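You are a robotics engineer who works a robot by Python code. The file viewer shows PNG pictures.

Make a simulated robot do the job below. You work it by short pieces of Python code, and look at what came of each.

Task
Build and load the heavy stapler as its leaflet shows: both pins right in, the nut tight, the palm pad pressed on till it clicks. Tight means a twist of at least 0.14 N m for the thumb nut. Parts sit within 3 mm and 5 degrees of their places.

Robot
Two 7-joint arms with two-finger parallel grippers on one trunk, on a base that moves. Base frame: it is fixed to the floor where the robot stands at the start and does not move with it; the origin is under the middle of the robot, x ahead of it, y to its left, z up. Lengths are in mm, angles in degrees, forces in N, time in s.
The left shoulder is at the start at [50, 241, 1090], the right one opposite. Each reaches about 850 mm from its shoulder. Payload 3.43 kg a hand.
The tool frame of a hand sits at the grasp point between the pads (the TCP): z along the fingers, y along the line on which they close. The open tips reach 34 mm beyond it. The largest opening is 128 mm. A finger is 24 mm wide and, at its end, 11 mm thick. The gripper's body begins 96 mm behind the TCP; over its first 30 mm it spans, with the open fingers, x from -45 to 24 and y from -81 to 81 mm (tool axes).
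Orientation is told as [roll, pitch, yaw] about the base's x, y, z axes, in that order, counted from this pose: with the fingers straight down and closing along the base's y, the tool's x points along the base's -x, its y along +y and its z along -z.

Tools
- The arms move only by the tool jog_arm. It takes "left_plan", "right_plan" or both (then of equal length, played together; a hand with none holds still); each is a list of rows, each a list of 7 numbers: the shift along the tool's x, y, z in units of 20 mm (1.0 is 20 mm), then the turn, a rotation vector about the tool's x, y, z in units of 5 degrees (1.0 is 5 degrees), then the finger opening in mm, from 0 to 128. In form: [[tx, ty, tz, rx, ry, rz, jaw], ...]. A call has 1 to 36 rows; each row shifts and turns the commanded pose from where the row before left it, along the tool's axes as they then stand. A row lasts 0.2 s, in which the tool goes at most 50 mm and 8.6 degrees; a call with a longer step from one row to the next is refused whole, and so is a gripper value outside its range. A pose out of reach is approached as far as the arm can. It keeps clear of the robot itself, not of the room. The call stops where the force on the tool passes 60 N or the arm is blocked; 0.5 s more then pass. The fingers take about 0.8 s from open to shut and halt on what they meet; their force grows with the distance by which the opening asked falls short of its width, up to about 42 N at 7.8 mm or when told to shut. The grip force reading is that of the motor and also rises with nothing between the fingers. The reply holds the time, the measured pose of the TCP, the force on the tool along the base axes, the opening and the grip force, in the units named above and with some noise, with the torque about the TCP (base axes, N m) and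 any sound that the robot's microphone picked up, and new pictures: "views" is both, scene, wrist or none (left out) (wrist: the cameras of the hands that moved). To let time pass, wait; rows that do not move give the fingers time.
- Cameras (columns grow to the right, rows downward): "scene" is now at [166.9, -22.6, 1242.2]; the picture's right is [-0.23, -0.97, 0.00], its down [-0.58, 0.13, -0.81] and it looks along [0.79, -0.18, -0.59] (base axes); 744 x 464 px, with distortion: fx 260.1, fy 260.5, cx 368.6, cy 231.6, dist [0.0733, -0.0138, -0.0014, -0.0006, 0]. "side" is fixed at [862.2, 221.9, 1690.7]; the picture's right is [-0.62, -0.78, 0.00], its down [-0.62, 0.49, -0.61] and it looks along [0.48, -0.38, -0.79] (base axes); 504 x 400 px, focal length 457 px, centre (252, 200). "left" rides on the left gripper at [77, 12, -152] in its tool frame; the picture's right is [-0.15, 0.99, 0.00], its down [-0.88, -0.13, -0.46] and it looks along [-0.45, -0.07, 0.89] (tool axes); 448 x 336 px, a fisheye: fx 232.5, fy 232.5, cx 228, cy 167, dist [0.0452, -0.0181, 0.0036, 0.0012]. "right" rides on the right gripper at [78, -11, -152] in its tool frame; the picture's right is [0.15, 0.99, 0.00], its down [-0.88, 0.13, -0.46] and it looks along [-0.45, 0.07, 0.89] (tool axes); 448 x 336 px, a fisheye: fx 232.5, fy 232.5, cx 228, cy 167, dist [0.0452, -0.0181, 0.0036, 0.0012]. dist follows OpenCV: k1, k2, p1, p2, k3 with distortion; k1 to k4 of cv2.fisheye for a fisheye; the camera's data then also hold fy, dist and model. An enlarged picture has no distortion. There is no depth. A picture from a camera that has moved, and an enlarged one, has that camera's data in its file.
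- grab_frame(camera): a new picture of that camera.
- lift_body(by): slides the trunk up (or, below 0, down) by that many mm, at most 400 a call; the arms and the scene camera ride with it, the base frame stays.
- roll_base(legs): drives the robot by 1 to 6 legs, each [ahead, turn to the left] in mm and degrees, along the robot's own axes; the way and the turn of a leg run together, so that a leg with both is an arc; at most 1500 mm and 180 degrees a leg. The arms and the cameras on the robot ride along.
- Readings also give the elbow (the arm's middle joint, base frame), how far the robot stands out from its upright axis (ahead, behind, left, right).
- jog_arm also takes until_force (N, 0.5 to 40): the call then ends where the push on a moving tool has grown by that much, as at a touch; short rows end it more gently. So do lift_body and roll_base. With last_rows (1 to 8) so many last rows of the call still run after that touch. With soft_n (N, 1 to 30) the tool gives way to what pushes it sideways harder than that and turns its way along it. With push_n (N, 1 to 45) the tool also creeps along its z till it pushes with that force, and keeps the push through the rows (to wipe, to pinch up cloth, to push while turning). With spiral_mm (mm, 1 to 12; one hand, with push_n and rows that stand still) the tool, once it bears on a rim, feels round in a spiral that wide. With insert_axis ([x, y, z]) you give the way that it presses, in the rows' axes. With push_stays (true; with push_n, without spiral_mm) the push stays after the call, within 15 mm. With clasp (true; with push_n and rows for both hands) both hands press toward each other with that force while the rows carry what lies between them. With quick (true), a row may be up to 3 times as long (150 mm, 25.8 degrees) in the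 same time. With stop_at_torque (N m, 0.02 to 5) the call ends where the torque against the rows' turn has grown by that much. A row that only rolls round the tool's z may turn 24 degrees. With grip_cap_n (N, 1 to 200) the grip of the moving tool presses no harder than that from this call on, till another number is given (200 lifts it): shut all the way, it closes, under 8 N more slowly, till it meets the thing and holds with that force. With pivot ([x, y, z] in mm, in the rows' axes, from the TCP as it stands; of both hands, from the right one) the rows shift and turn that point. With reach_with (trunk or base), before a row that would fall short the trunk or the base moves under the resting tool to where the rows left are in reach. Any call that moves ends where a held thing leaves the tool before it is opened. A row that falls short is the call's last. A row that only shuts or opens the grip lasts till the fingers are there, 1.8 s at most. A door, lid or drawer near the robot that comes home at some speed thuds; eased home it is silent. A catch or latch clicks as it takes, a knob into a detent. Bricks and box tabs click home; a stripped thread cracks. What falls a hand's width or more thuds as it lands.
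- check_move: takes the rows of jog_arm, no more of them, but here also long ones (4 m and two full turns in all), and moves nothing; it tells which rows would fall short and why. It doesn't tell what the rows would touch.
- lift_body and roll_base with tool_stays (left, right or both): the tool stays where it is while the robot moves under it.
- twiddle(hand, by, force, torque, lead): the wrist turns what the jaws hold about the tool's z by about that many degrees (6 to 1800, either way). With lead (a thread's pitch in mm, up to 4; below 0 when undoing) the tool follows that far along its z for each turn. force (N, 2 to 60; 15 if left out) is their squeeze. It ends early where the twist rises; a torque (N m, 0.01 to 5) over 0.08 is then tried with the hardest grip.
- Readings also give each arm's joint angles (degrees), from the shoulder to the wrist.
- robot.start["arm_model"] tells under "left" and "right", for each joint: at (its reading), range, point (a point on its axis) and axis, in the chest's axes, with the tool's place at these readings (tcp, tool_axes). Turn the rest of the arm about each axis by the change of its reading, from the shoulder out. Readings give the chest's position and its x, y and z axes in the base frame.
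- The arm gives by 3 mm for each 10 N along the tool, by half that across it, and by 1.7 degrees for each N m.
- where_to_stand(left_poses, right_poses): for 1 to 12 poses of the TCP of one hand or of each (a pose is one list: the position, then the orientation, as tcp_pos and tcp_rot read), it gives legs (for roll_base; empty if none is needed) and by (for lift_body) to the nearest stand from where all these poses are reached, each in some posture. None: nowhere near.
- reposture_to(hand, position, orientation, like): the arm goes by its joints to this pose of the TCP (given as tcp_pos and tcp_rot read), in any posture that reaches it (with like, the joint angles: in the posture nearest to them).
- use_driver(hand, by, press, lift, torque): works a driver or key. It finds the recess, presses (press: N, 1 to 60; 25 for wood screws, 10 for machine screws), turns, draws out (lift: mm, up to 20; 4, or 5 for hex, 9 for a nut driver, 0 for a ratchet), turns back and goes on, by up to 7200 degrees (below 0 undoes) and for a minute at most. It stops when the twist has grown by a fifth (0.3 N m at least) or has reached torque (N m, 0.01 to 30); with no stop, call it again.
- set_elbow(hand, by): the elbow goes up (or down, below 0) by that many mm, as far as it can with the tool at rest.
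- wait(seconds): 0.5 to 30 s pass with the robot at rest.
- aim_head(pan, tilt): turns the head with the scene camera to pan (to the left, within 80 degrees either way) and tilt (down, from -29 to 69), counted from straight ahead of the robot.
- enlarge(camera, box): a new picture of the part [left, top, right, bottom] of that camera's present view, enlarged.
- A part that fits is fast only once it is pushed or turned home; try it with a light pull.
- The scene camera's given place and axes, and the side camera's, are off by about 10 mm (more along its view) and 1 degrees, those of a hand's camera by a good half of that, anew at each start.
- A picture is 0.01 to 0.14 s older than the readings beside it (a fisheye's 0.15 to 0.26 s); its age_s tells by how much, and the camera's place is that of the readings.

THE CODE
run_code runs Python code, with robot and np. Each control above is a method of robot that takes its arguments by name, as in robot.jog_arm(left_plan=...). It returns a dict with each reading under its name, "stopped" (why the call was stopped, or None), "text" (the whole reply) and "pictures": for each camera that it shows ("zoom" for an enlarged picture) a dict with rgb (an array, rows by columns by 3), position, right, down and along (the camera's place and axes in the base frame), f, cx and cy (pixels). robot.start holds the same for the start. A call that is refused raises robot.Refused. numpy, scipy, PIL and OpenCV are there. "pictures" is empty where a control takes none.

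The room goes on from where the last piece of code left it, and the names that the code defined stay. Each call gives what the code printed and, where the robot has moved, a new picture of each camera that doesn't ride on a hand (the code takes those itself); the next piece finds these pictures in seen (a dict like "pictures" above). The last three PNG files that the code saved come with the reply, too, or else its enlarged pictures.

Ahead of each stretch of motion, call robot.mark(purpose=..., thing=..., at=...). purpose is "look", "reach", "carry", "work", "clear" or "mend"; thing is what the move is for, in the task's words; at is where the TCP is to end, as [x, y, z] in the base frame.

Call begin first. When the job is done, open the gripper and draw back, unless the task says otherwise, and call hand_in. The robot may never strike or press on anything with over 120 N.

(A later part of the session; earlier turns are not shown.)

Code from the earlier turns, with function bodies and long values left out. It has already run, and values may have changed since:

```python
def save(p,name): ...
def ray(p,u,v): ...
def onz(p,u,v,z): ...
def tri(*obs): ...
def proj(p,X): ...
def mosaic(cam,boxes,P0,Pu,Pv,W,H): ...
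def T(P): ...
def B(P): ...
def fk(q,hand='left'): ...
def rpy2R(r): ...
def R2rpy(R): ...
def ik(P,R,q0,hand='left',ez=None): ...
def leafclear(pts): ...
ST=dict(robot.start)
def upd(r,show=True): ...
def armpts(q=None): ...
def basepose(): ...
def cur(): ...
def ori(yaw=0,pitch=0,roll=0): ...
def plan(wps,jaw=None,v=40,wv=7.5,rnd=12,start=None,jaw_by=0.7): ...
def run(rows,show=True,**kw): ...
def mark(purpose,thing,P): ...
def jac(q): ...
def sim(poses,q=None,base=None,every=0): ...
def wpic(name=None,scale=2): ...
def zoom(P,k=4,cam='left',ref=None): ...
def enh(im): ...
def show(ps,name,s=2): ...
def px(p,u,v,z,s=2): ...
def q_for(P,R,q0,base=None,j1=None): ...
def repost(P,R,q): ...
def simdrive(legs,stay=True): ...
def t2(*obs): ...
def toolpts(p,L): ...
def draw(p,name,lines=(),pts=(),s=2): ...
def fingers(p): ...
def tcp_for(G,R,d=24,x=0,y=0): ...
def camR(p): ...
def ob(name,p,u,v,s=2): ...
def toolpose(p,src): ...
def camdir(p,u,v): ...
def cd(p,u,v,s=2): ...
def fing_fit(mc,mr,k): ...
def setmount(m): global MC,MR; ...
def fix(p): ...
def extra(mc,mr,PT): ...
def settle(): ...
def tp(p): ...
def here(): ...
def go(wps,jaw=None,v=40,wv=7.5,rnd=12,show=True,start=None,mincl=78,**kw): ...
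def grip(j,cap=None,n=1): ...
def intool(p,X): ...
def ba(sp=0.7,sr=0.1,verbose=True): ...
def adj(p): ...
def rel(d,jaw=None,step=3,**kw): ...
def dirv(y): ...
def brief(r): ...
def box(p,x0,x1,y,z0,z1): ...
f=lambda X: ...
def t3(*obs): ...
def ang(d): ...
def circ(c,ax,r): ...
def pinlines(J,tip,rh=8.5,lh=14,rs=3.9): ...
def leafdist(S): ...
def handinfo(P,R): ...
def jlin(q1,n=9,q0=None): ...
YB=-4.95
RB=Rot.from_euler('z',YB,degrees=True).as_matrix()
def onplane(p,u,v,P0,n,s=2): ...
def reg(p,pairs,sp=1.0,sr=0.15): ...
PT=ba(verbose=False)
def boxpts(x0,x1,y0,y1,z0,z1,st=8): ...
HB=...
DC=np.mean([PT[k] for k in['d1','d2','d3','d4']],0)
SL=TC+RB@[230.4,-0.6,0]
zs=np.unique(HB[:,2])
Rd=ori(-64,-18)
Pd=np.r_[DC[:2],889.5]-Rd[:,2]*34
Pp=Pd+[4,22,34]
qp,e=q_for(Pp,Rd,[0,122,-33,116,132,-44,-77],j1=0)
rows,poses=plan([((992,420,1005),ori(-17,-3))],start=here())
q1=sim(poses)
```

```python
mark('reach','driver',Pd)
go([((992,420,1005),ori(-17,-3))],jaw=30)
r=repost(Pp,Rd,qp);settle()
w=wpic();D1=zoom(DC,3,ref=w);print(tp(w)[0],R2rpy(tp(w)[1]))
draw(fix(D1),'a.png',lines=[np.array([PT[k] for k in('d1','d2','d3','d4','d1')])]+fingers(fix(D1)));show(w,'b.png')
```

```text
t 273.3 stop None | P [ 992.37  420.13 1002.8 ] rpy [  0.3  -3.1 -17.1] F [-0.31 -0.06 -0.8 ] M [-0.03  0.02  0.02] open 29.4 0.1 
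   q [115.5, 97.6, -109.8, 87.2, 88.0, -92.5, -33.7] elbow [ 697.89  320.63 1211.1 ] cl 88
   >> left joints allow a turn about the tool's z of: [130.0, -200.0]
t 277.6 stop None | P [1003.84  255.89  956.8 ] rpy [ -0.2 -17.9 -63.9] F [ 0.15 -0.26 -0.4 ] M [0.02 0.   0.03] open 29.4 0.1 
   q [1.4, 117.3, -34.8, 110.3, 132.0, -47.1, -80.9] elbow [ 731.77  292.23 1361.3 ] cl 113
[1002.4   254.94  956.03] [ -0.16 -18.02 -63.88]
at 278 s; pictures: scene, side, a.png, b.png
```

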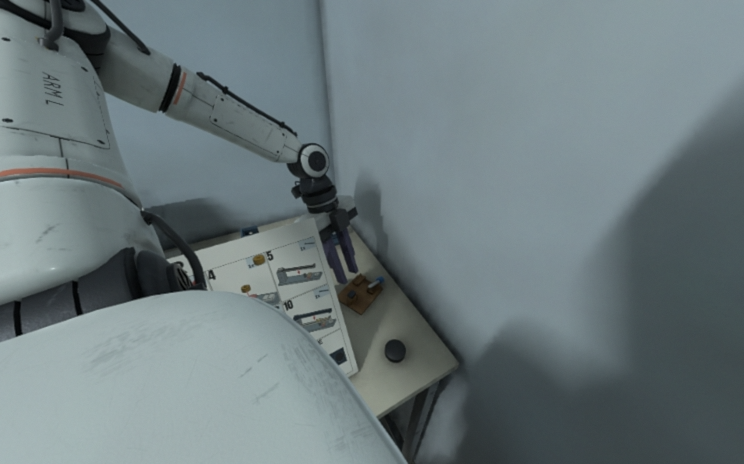

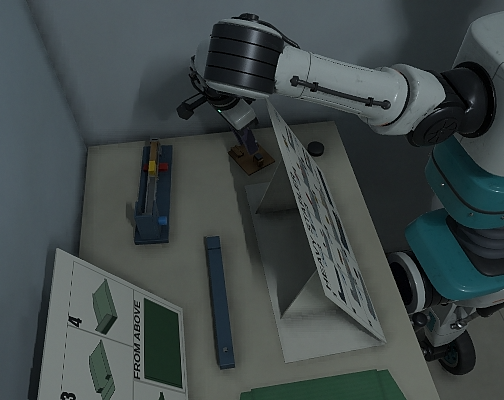

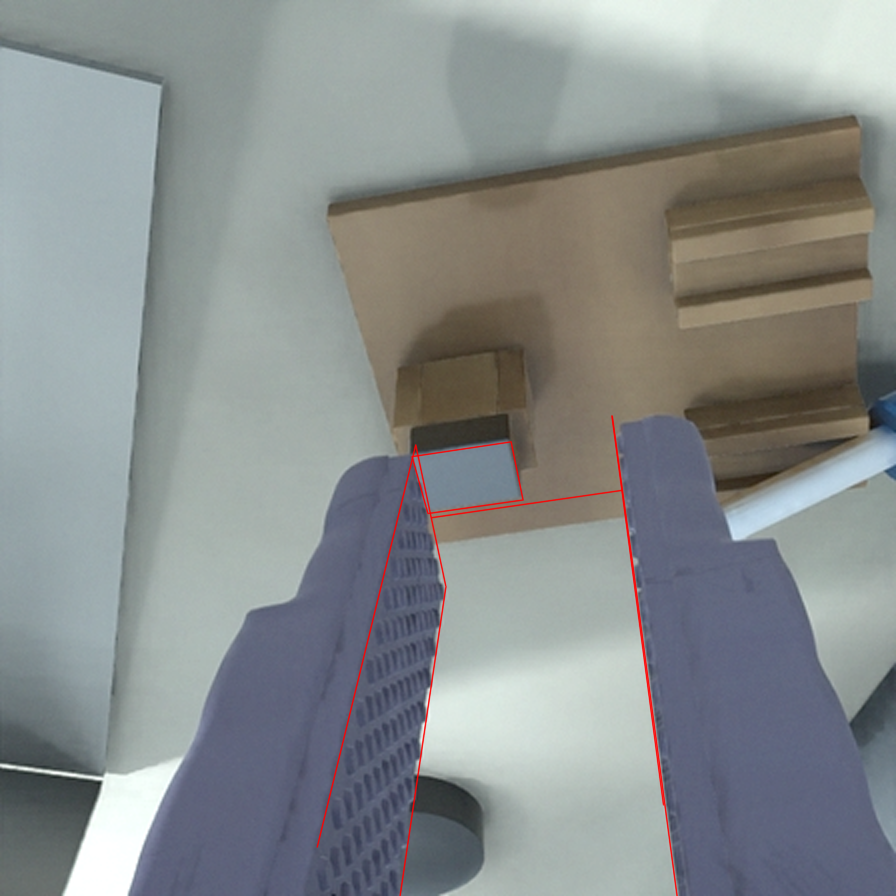

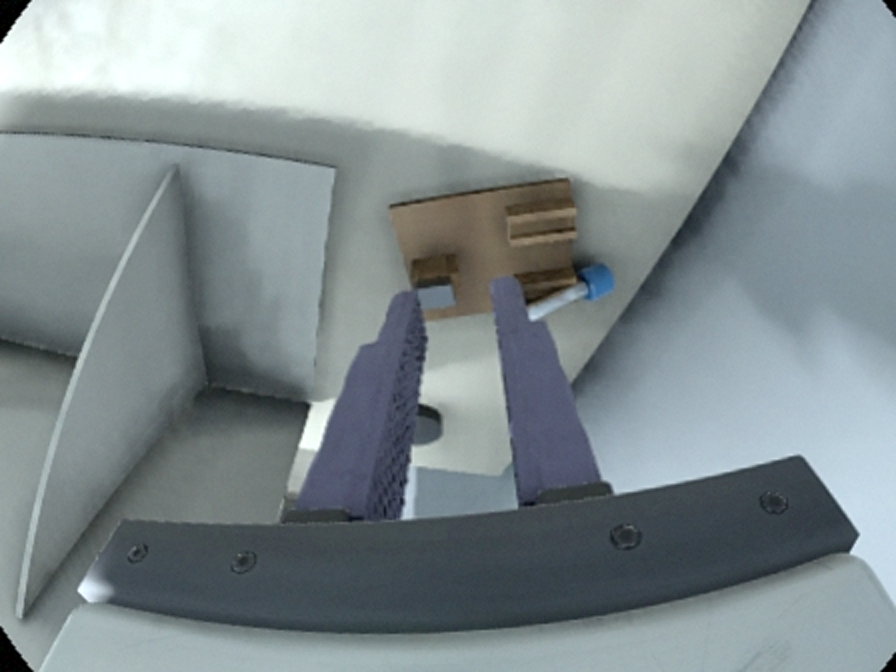

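```python
r=go([(Pd+[0.5,3,10],Rd),(Pd,Rd)],v=15,rnd=4,mincl=72,until_force=4);settle()
w=wpic();D2=zoom(DC,4,ref=w);print(tp(w)[0],R2rpy(tp(w)[1]),intool(w,DC))
draw(fix(D2),'a.png',lines=[np.array([PT[k] for k in('d1','d2','d3','d4','d1')])]+fingers(fix(D2)))
show([zoom(DC,8,'side'),zoom(DC,8,'scene')],'b.png')
```

```text
t 280.1 stop None | P [1000.27  233.76  920.4 ] rpy [ -0.3 -18.1 -63.9] F [ 0.58 -0.01 -0.2 ] M [ 0.01 -0.   -0.01] open 29.4 0.1 
   q [-3.6, 114.2, -33.3, 113.3, 125.9, -41.1, -75.7] elbow [ 742.22  302.39 1344.  ] cl 82
   >> left joints allow a turn about the tool's z of: [100.0, -270.0]
[999.21 233.68 921.8 ] [ -0.28 -17.95 -63.85] [-1.99 -0.05 29.99]
at 281 s; pictures: scene, side, a.png
```

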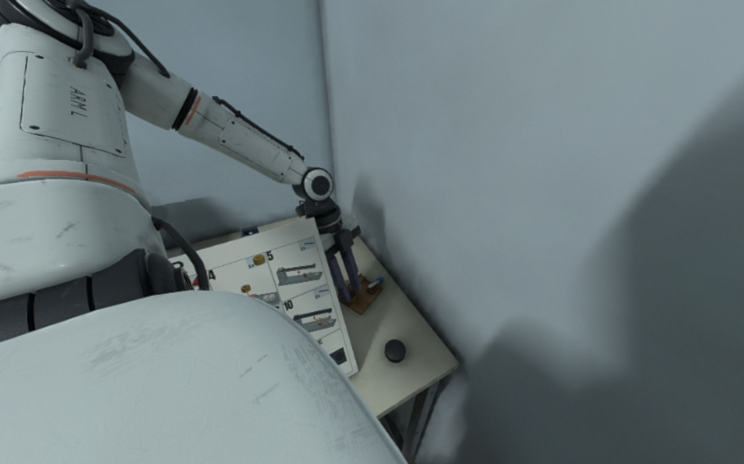

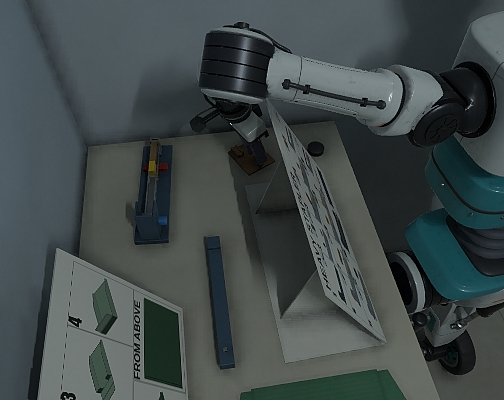

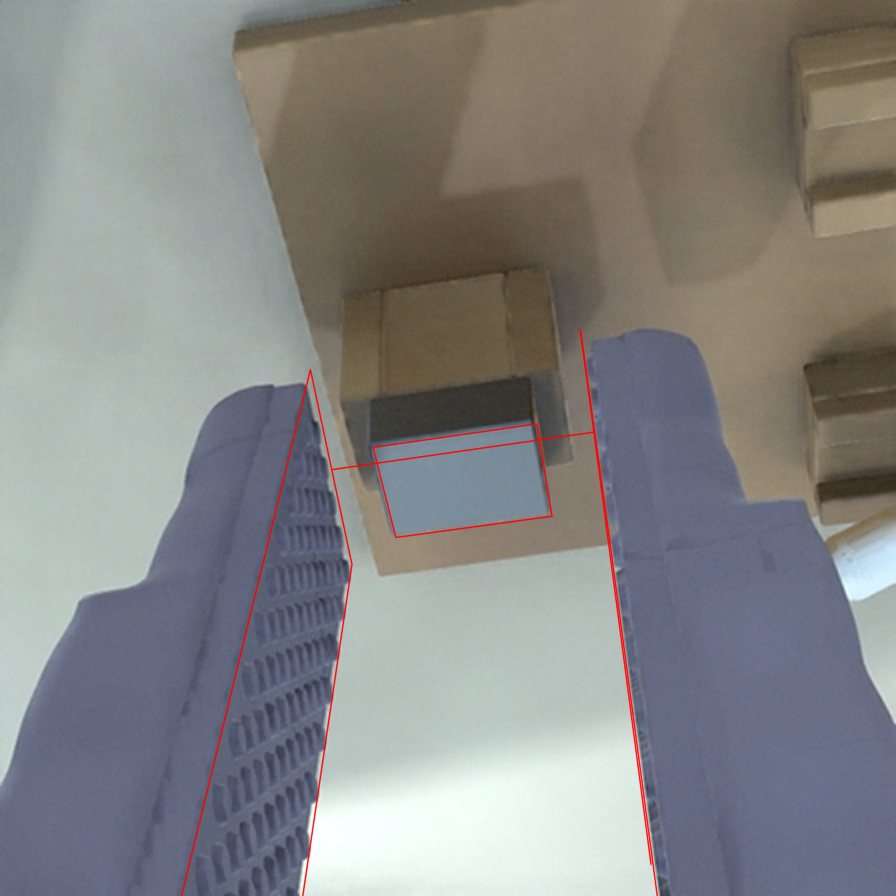

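```python
r=grip(0,20);settle();D3=zoom(DC,4)
print(ST['left_opening'],ST['left_finger_force'],ST['left_wrist_force'])
if 13<ST['left_opening']<19:
    mark('carry','driver',SL+[-10,1,0]+np.array([0,0,960-SL[2]]))
    r=run(rel([0,0,24],step=6),until_force=5);settle();D4=zoom(DC+[0,0,18],4)
    show([D3,D4],'a.png');D4s=zoom(DC+[0,0,14],8,'side');D4c=zoom(DC+[0,0,14],10,'scene');show([D4s,D4c],'b.png')
else: show(D3,'a.png')
```

```text
t 282.4 stop None | P [1000.58  233.82  920.9 ] rpy [  0.1 -17.8 -64. ] F [0.52 0.3  1.1 ] M [0.   0.   0.02] open 17.0 20.0 
   q [-3.5, 114.4, -33.5, 113.7, 125.7, -40.6, -75.4] elbow [ 743.28  300.92 1344.9 ] cl 80
   >> left_mean force: [-0.11, -0.07, -0.03]
   >> right_mean force: [-0.14, -0.03, 0.05]
   >> left joints allow a turn about the tool's z of: [100.0, -270.0]
16.9 20.2 [0.5, -0.5, -0.3]
t 284.2 stop None | P [1000.05  232.72  944.3 ] rpy [  0.1 -17.8 -64. ] F [ 0.55  0.66 -1.2 ] M [-0.03 -0.01 -0.02] open 16.9 20.3 
   q [-0.6, 117.7, -34.4, 114.9, 129.2, -42.2, -76.6] elbow [ 737.78  295.62 1361.3 ] cl 87
   >> left joints allow a turn about the tool's z of: [100.0, -270.0]
at 285 s; pictures: scene, side, a.png
```

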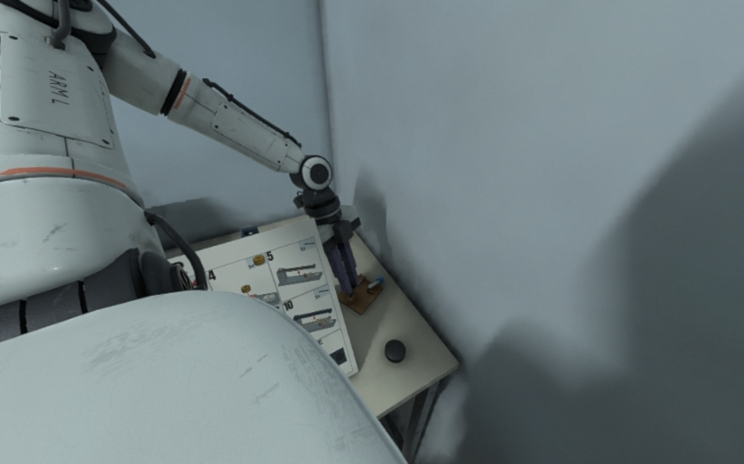

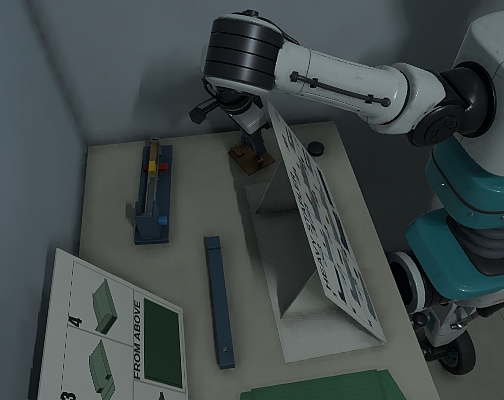

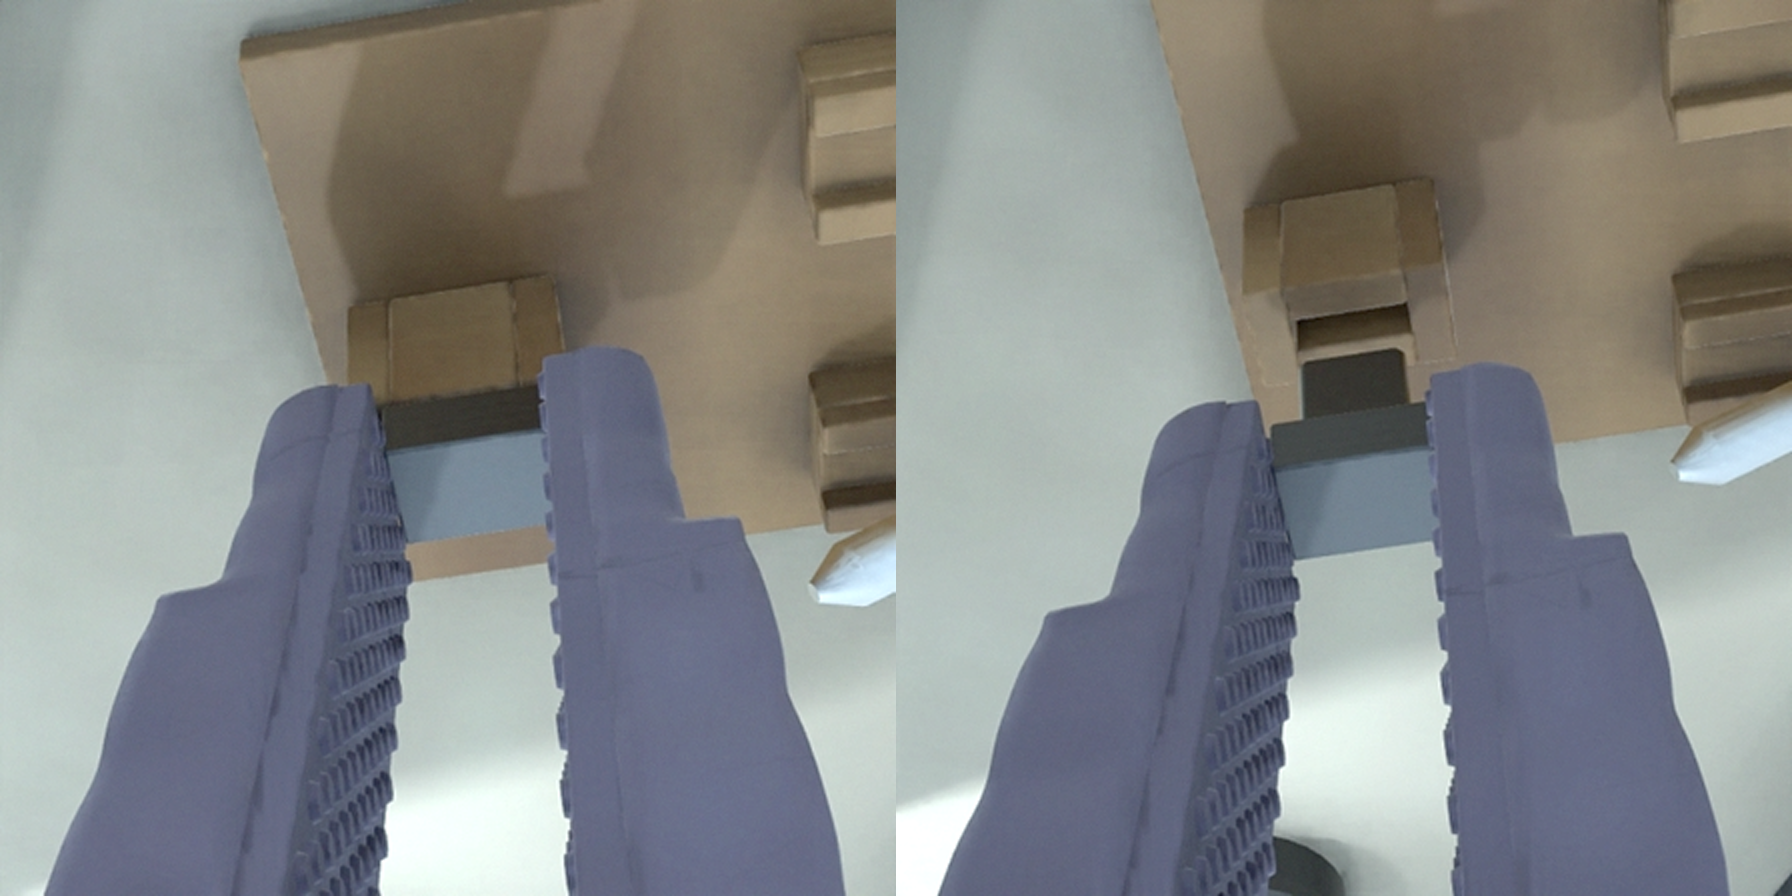

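View b.png

```text
The path b.png is not an absolute path, it should start with `/`. Maybe you meant /b.png?
```

```python
print(D4s['rgb'].shape,D4c['rgb'].shape,D4['rgb'].shape);import os;print(os.getcwd())
show(D4s,'a.png');show(D4c,'b.png');show(D4,'c.png')
```

```text
(400, 504, 3) (462, 744, 3) (448, 448, 3)
/workdir/runs/start0
at 285 s; pictures: a.png, b.png, c.png
```

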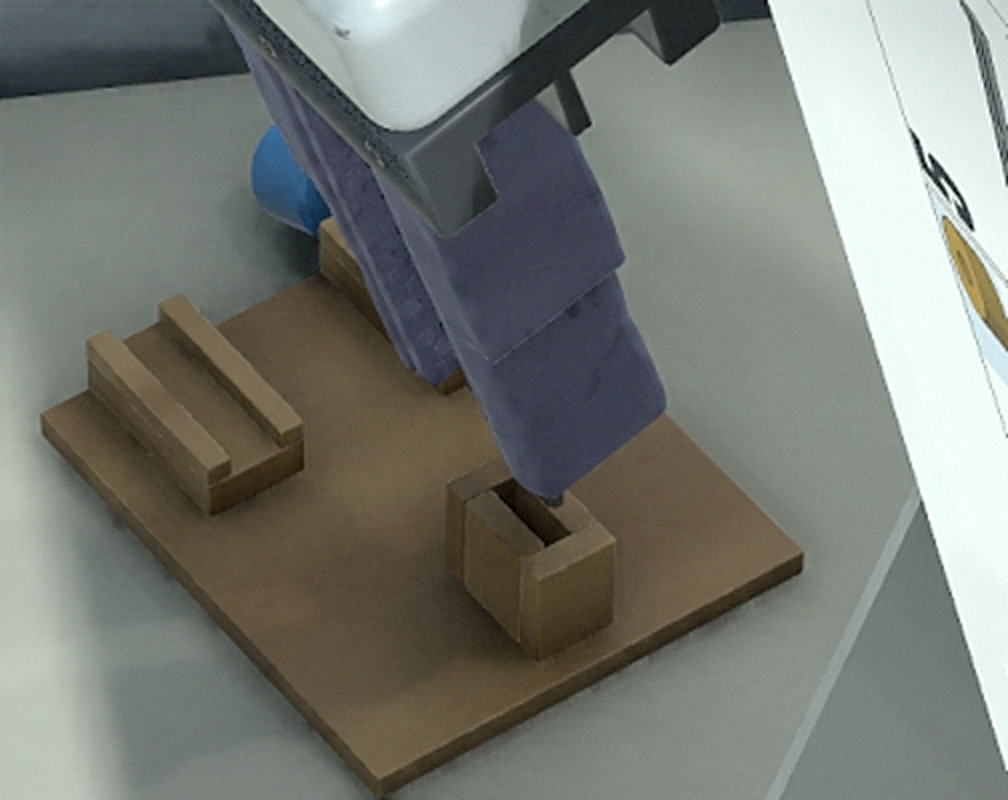

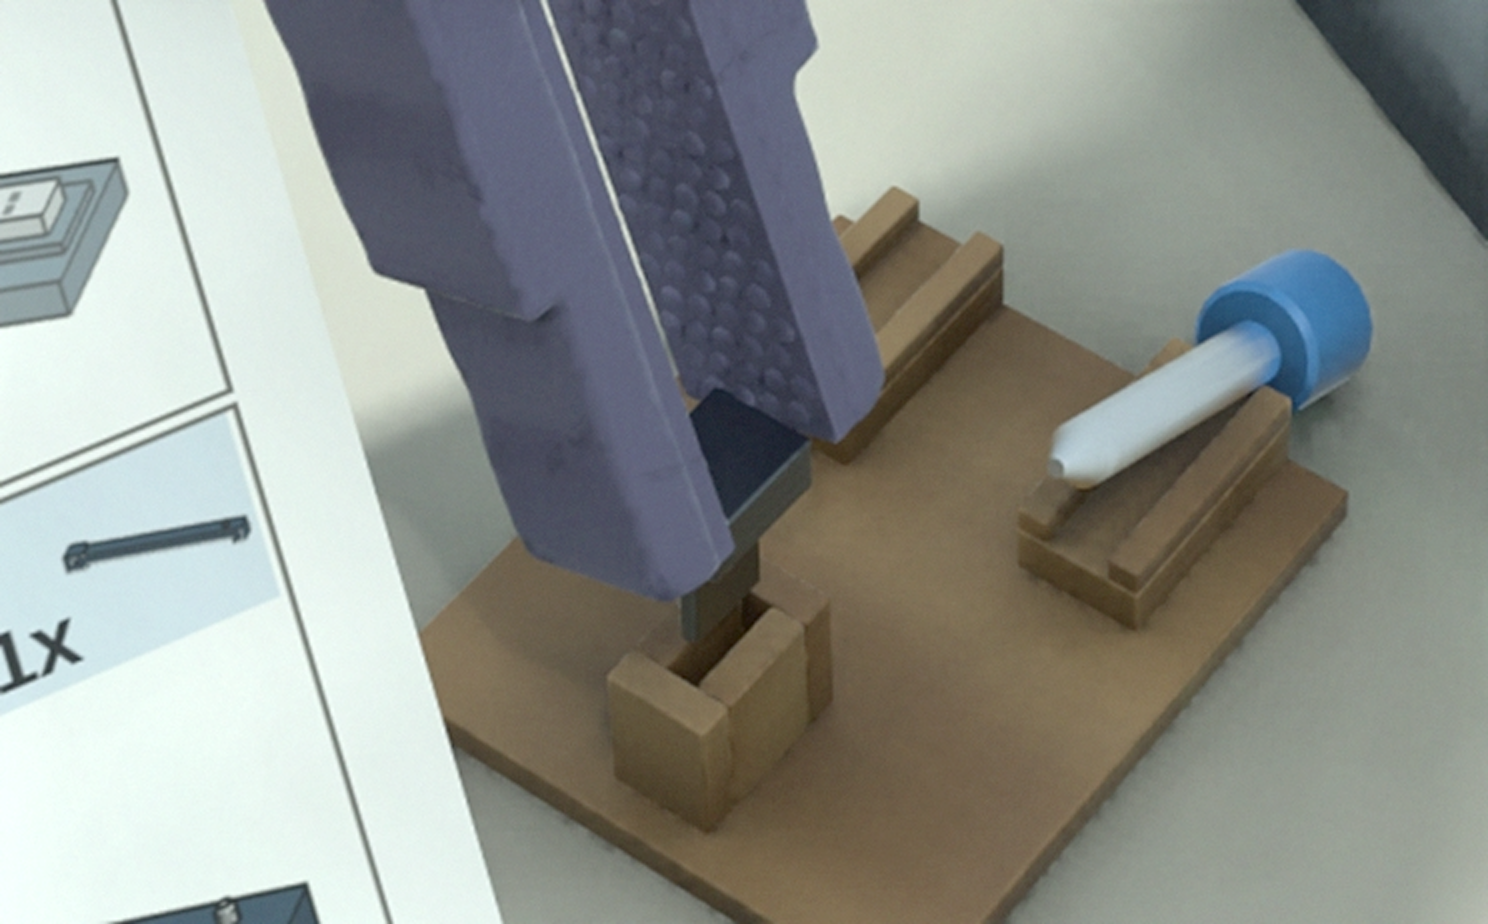

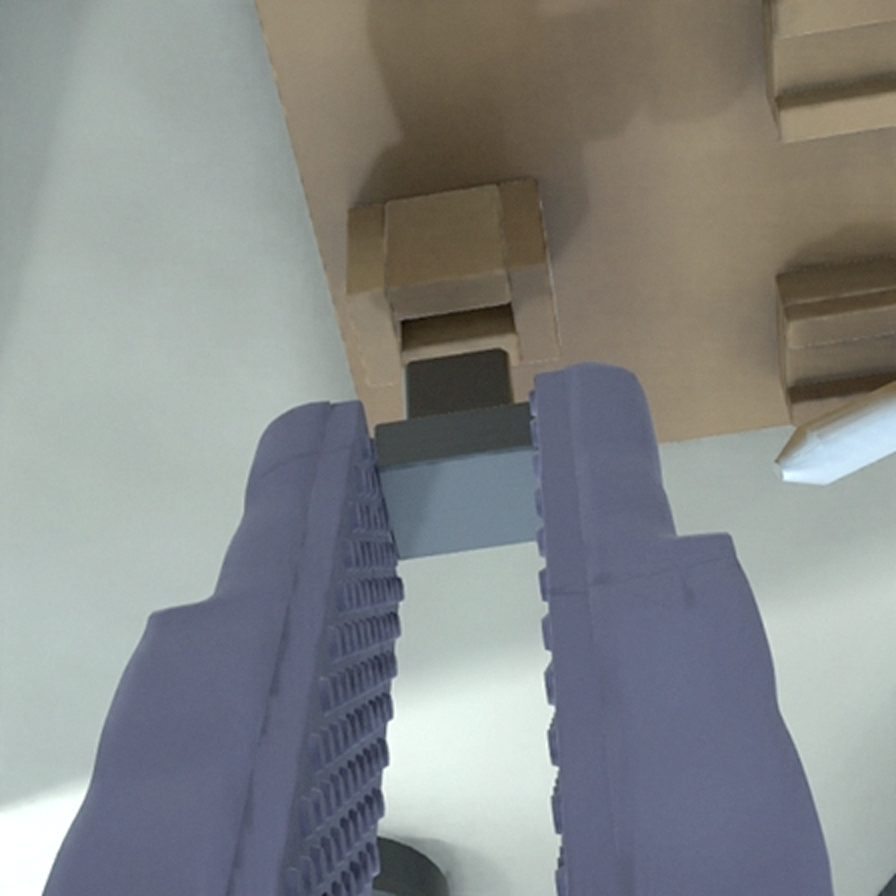

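```python
p=fix(D4);P4,R4=tp(p);P3,R3=tp(D3);print(P3,P4)
zt=DC[2]+P4[2]-P3[2]
C=np.array([px(p,*uv,zt) for uv in[(379,470),(537,446),(547,539),(398,560)]]);print(C,C.mean(0))
hc=C.mean(0);n=dirv(116)
tip=onplane(p,456.5,355.5,hc+1.4*n,n)-1.4*n;print(tip,[onplane(p,*uv,hc+1.4*n,n) for uv in[(408,416),(513,402)]], onplane(p,455,415,hc+6.75*n,n))
dTip=R4.T@(tip-P4);dHead=R4.T@(hc-P4);print(dTip,dHead)
Rs=ori(YB,-18);Ph=SL+[0,0,7]-Rs@dTip;print(SL,Ph)
wps=[((1006,262,965),Rd),((1040,400,995),ori(-18,-18)),(Ph+[0,-4,8],Rs),(Ph,Rs)]
rows,poses=plan(wps,start=here());q=sim(poses,every=1)
for P,R in poses[::2]: print(handinfo(P,R))
print(robot.check_move(left_plan=rows)['text'])
```

```text
[999.95 234.21 922.86] [998.79 233.93 944.04]
[[ 993.58  225.81  915.06]
 [1008.95  233.5   915.06]
 [1014.43  220.87  915.06]
 [ 999.19  213.4   915.06]] [1004.04  223.39  915.06]
[1004.19  223.47  890.11] [array([998.15, 222.08, 900.07]), array([1009.15,  227.45,  900.31])] [1001.27  229.55  907.69]
[ 5.29  0.15 54.95] [-2.34  0.03 31.19]
[1066.48  462.97  923.6 ] [1054.57  463.86  984.49]
0 [1002.  248.  954.] [  1. 118. -35. 112. 131. -45. -79.] err 0.0 el [ 733.  294. 1362.] cl 104 min 104
1 [1008.  271.  967.] [  3. 118. -35. 108. 134. -48. -80.] err 0.0 el [ 729.  294. 1363.] cl 130 min 104
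2 [1014.  293.  972.] [  3. 118. -36. 105. 136. -48. -77.] err 0.0 el [ 729.  293. 1365.] cl 146 min 104
3 [1019.  315.  976.] [  3. 118. -37. 102. 138. -48. -73.] err 0.0 el [ 729.  292. 1367.] cl 161 min 104
4 [1024.  336.  981.] [  2. 119. -37.  99. 139. -47. -69.] err 0.0 el [ 732.  292. 1368.] cl 175 min 104
5 [1030.  358.  986.] [  0. 119. -36.  96. 141. -47. -65.] err 0.0 el [ 735.  291. 1369.] cl 180 min 104
6 [1035.  379.  991.] [ -2. 119. -35.  92. 142. -46. -60.] err 0.0 el [ 740.  291. 1369.] cl 181 min 104
7 [1041.  403.  994.] [ -4. 119. -34.  89. 144. -46. -56.] err 0.0 el [ 747.  292. 1368.] cl 180 min 104
8 [1048.  435.  994.] [ -9. 117. -30.  82. 144. -47. -51.] err 0.0 el [ 758.  297. 1358.] cl 175 min 104
9 [1053.  455.  990.] [-14. 116. -27.  77. 145. -48. -49.] err 0.0 el [ 766.  301. 1350.] cl 171 min 104
10 [1055.  464.  984.] [-16. 115. -24.  74. 145. -48. -49.] err 0.0 el [ 770.  304. 1342.] cl 167 min 104
umax 1059 wmax 403 zmin 918 leaf 29
umax 1063 wmax 438 zmin 936 leaf 50
umax 1061 wmax 460 zmin 945 leaf 78
umax 1067 wmax 473 zmin 954 leaf 113
umax 1075 wmax 511 zmin 957 leaf 160
umax 1079 wmax 535 zmin 948 leaf 185
every row is in reach
at 285 s; pictures: scene, side
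```

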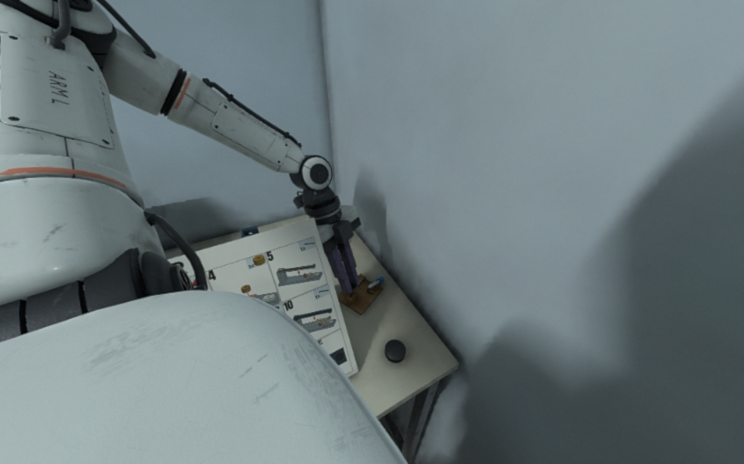

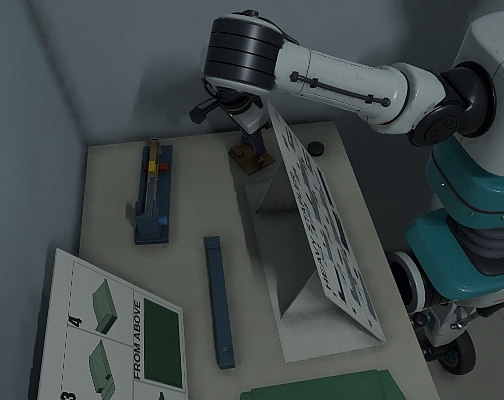

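```python
PDs2=zoom([1027,78,870],10,'side');PDc2=zoom([1027,78,870],10,'scene')
LVa=zoom([780,356,880],8,'side');LVb=zoom([550,360,880],8,'side')
mark('carry','driver',Ph-[0,0,24.5])
r=go(wps);settle()
w=wpic();E1=zoom(SL+[0,0,5],5,ref=w);E1s=zoom(SL+[0,0,5],10,'side');E1c=zoom(SL+[0,0,5],14,'scene');P,R=tp(w);print(P,R2rpy(R),f(P+R@dTip),f(SL))
slot=np.array([SL+RB@[a,b,0] for a,b in[(-2,-6.8),(2,-6.8),(2,6.8),(-2,6.8),(-2,-6.8)]])
draw(fix(E1),'a.png',lines=[slot],pts=[PT[k] for k in('m1','m2','m3')]+[P+R@dTip]);show(E1c,'b.png')
```

```text
t 287.3 stop None | P [1057.12  463.08  986.  ] rpy [  0.2 -18.3  -4.8] F [-0.58  0.01 -0.1 ] M [0.03 0.03 0.  ] open 16.9 20.2 
   q [-11.4, 110.5, -22.0, 73.8, 135.2, -51.7, -43.9] elbow [ 758.49  309.18 1324.7 ] cl 157
   >> left joints allow a turn about the tool's z of: [130.0, -230.0]
[1054.94  463.04  986.9 ] [  0.18 -18.28  -4.98] [231.11  -1.22 933.07] [230.4  -0.6 923.6]
at 288 s; pictures: scene, side, a.png, b.png
```

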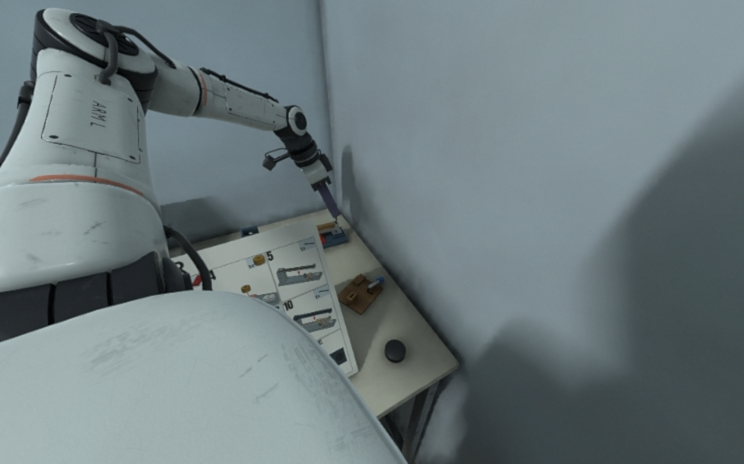

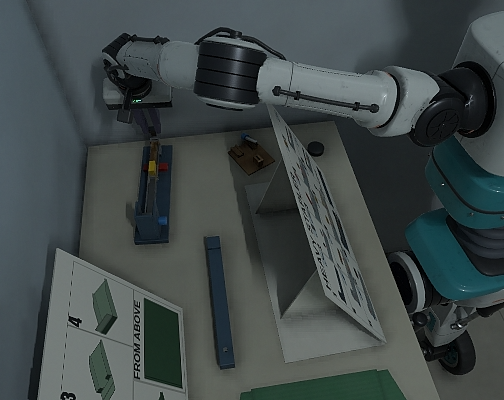

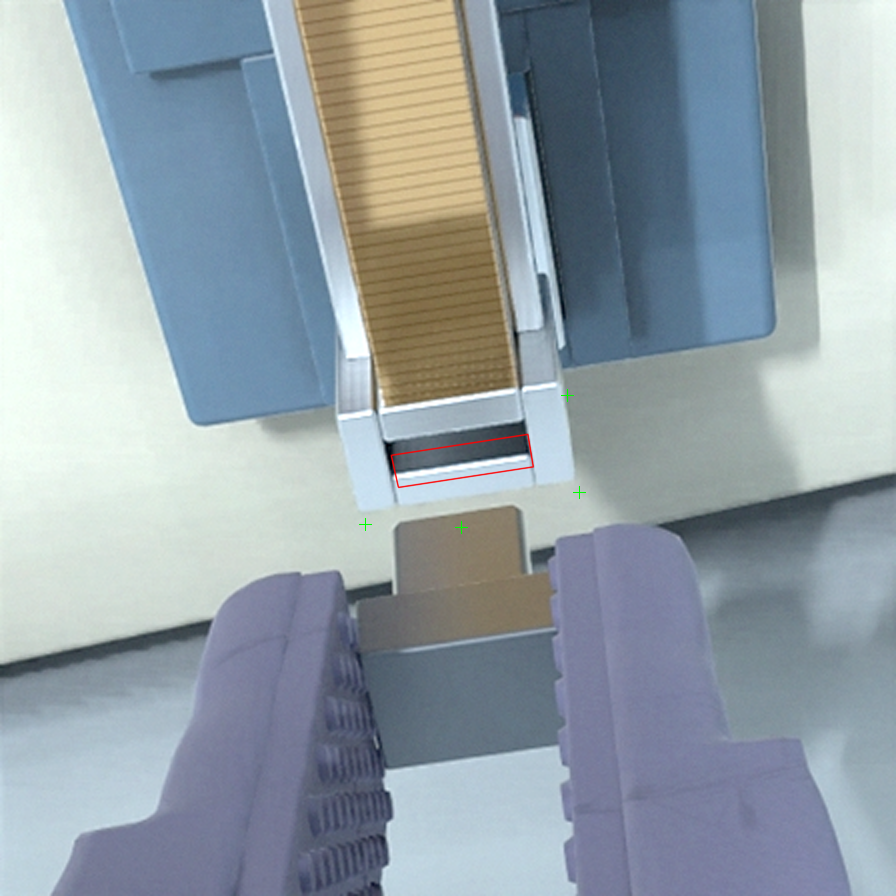

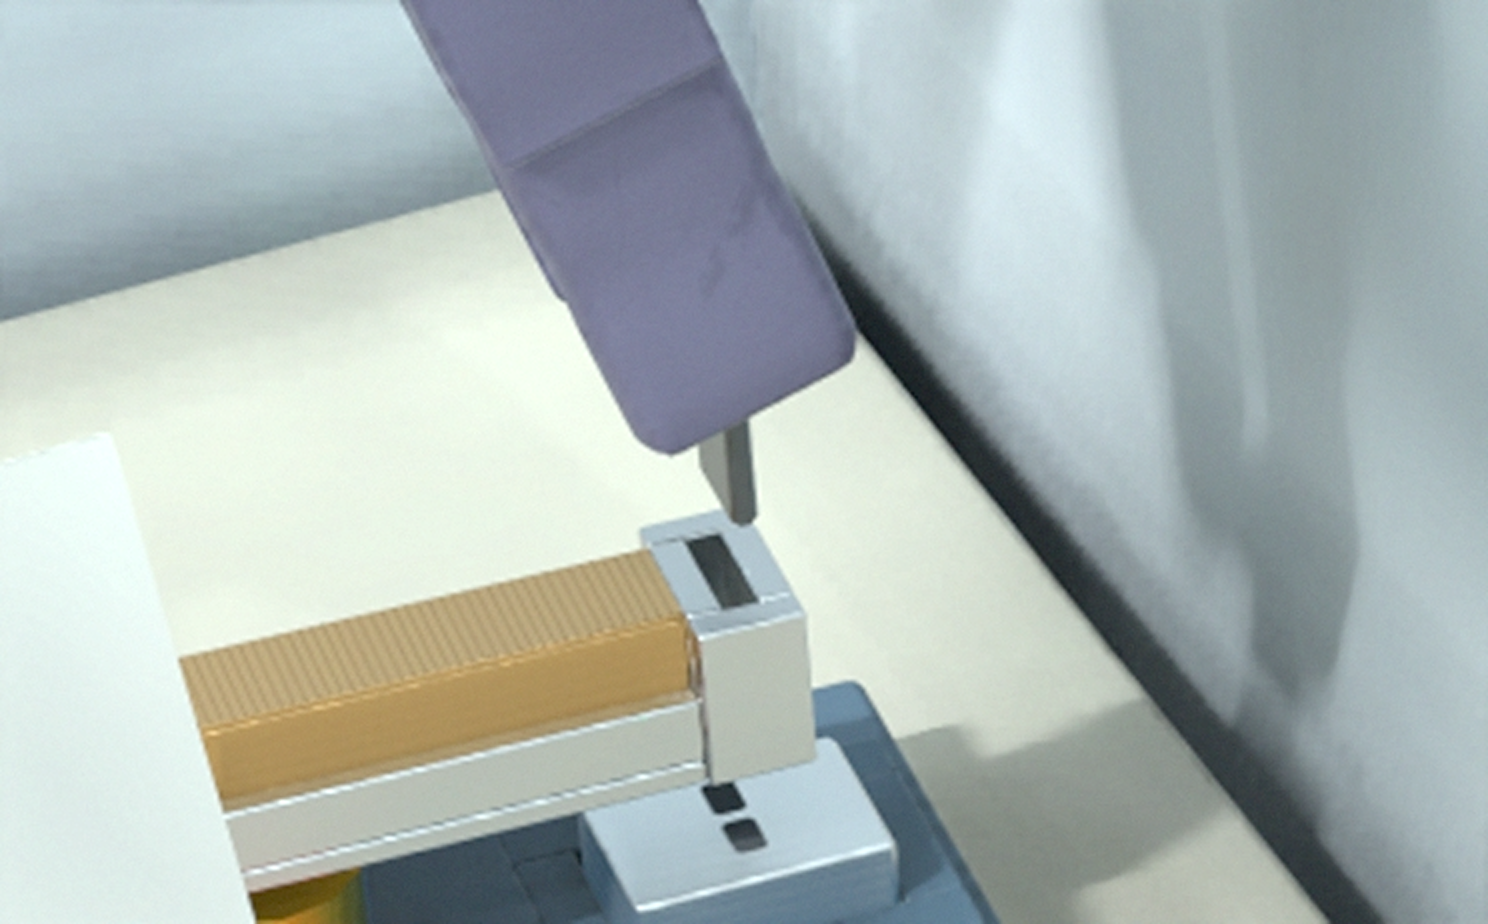

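```python
print({k:f(PT[k]) for k in('m1','m2','m3')})
mA,mB=('m1','m2') if f(PT['m1'])[1]<0 else ('m2','m1')
for nme,a,b in[(mA,(360,510),(804,612)),(mB,(573,479),None),('m3',(557,383),(640,528)),('m4x',(338,416),(698,637)),('s1x',(388,441),(723,609)),('s2x',(524,421),(686,540)),('s3x',(528,457),(720,533)),('s4x',(394,477),(758,601)),('bl1',(398,522),(736,522)),('bl2',(515,506),(702,467))]:
    ob(nme,E1,*a)
    if b: ob(nme,E1c,*b)
for nme,a,b,c in[('ho1',(349,296),(608,673),(540,578)),('ho2',(548,262),None,(447,483)),('ho3',(366,385),(709,735),(614,539)),('ho4',(560,357),(830,598),None),('pB',(781,466),(1056,468),None)]:
    ob(nme,D4,*a)
    if b: ob(nme,D4c,*b)
    if c: ob(nme,D4s,*c)
PT=ba(verbose=False)
print({k:f(PT[k]) for k in('m1','m2','m3','m4x','s1x','s2x','s3x','s4x','bl1','bl2')},PT['pB'])
P,R=tp(adj(E1));print(f(P+R@dTip),f(np.mean([PT['s%dx'%i] for i in(1,2,3,4)],0)))
```

```text
{'m1': array([236.57, -11.58, 923.26]), 'm2': array([236.37,  10.37, 923.71]), 'm3': array([224.52,  10.58, 923.69])}
cost 252.1 n 354 mount [0.38 2.94 4.5  0.83 0.32 0.85] sd [0.33 0.26 1.02 0.06 0.06 0.06]
bad [('pA', 12, 2.7), ('pA', 7, 2.8), ('d2', 12, 2.9), ('ledm', 14, 2.6), ('tfm', 19, 2.5), ('tfp', 19, 2.8), ('st2', 19, 2.5), ('r1', 20, 3.4), ('tnp', 20, 3.3), ('tfp', 20, 2.6)]
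{'m1': array([236.21, -11.43, 922.38]), 'm2': array([236.37,  10.36, 922.32]), 'm3': array([224.81,  10.41, 922.03]), 'm4x': array([224.47, -11.25, 922.38]), 's1x': array([228.57,  -7.04, 922.01]), 's2x': array([228.78,   6.49, 921.91]), 's3x': array([232.76,   6.27, 922.17]), 's4x': array([232.61,  -7.23, 922.29]), 'bl1': array([230.75,  -6.61, 932.38]), 'bl2': array([230.81,   4.69, 932.32])} [1046.78  220.25  895.14]
[231.64  -0.77 933.69] [230.68  -0.38 922.09]
at 288 s; pictures: none, as the robot has not moved
```

```python
r=run(rel(RB@[-1.2,0.55,-8.5],step=3),until_force=3);settle()
E2=zoom(SL+[0,0,2],6);E2c=zoom(SL+[0,0,5],16,'scene');show(E2,'a.png');show(E2c,'b.png')
```

```text
t 288.8 stop None | P [1055.6   462.92  977.3 ] rpy [  0.3 -18.2  -5. ] F [0.08 0.27 0.  ] M [0.01 0.02 0.01] open 16.9 20.7 
   q [-12.1, 109.5, -21.7, 73.7, 134.5, -50.9, -44.0] elbow [ 756.76  310.61 1318.3 ] cl 154
   >> left joints allow a turn about the tool's z of: [130.0, -230.0]
at 289 s; pictures: scene, side, a.png, b.png
```

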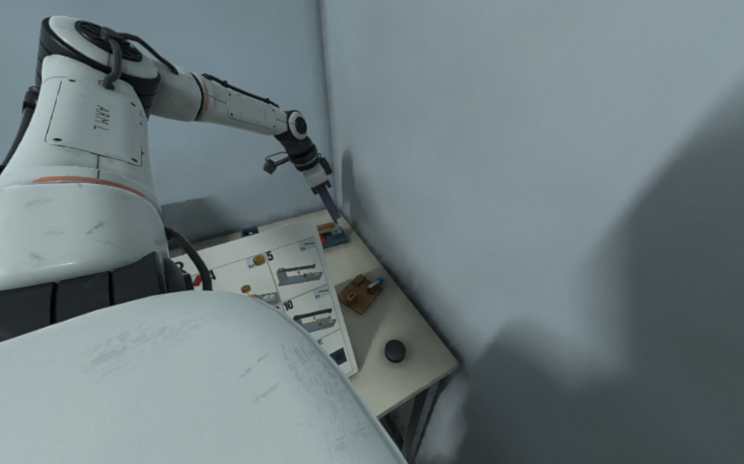

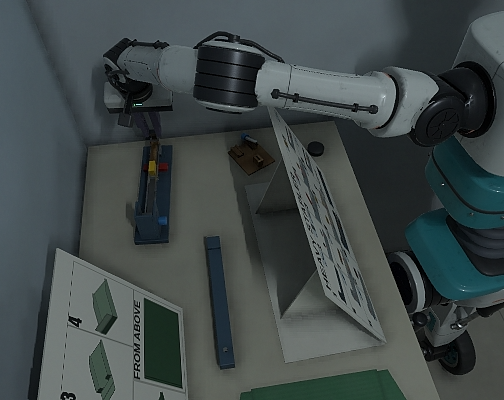

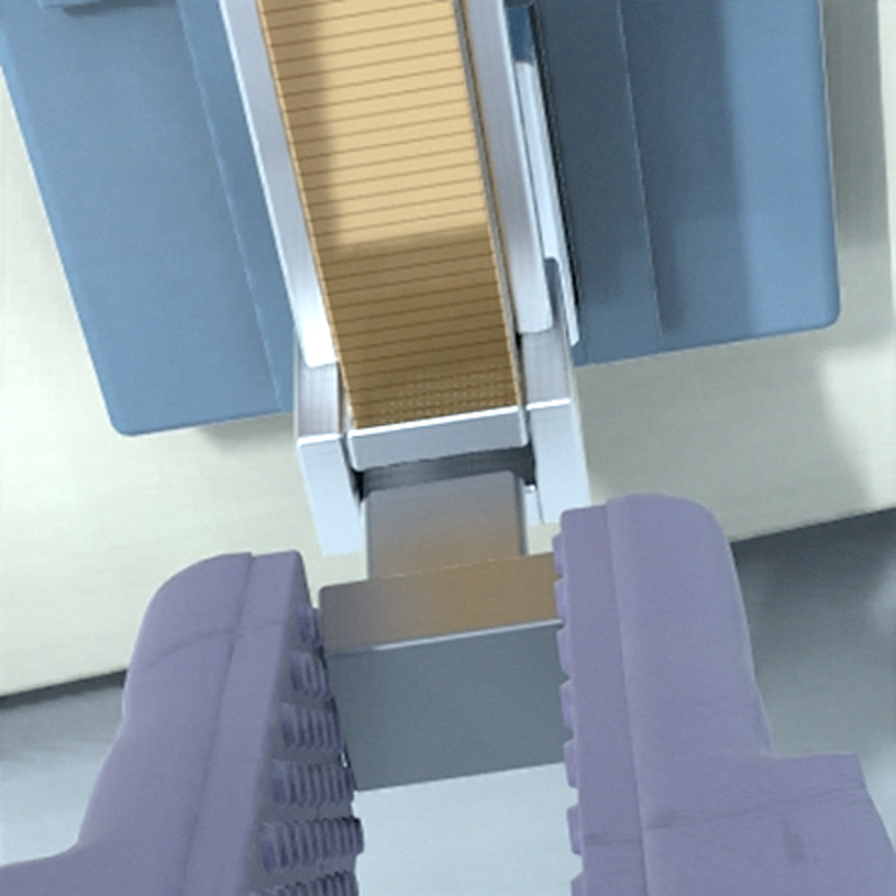

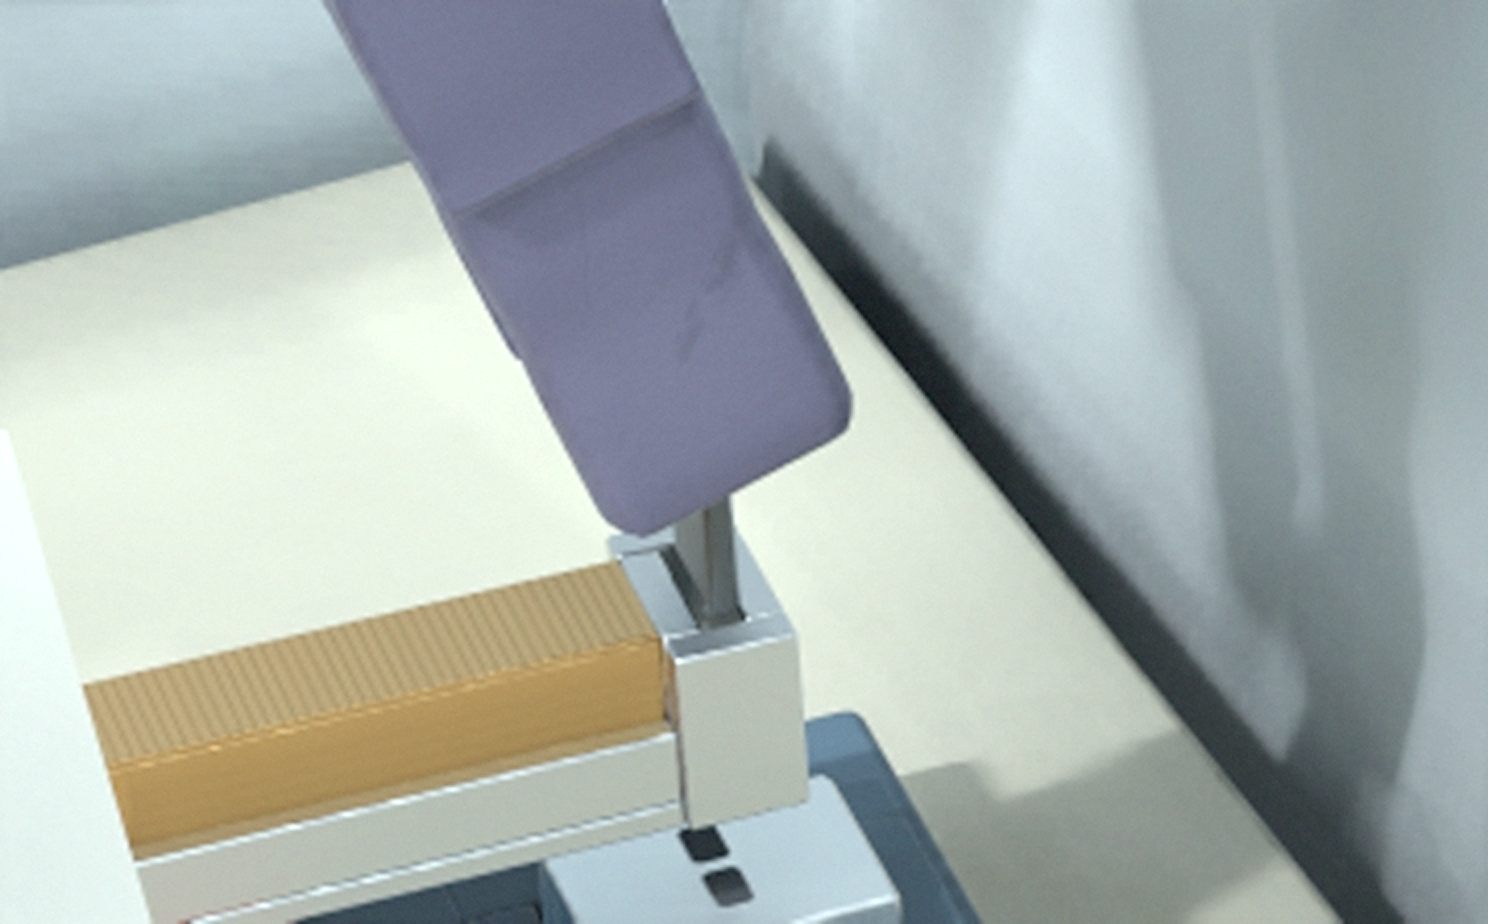

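```python
r=run(rel(RB@[-0.1,0.1,-17.5],step=2.5),until_force=2.5);settle()
E3=zoom(SL+[0,0,2],6);E3c=zoom(SL+[0,0,5],16,'scene');show(E3,'a.png');show(E3c,'b.png')
```

```text
t 291.3 stop None | P [1055.65  463.64  958.5 ] rpy [  0.3 -18.2  -5. ] F [ 1.23 -0.34  1.  ] M [ 0.01 -0.03 -0.01] open 16.9 19.8 
   q [-14.4, 107.5, -20.0, 73.4, 132.9, -49.5, -43.8] elbow [ 756.81  312.14 1312.1 ] cl 147
   >> left joints allow a turn about the tool's z of: [130.0, -230.0]
at 292 s; pictures: scene, side, a.png, b.png
```

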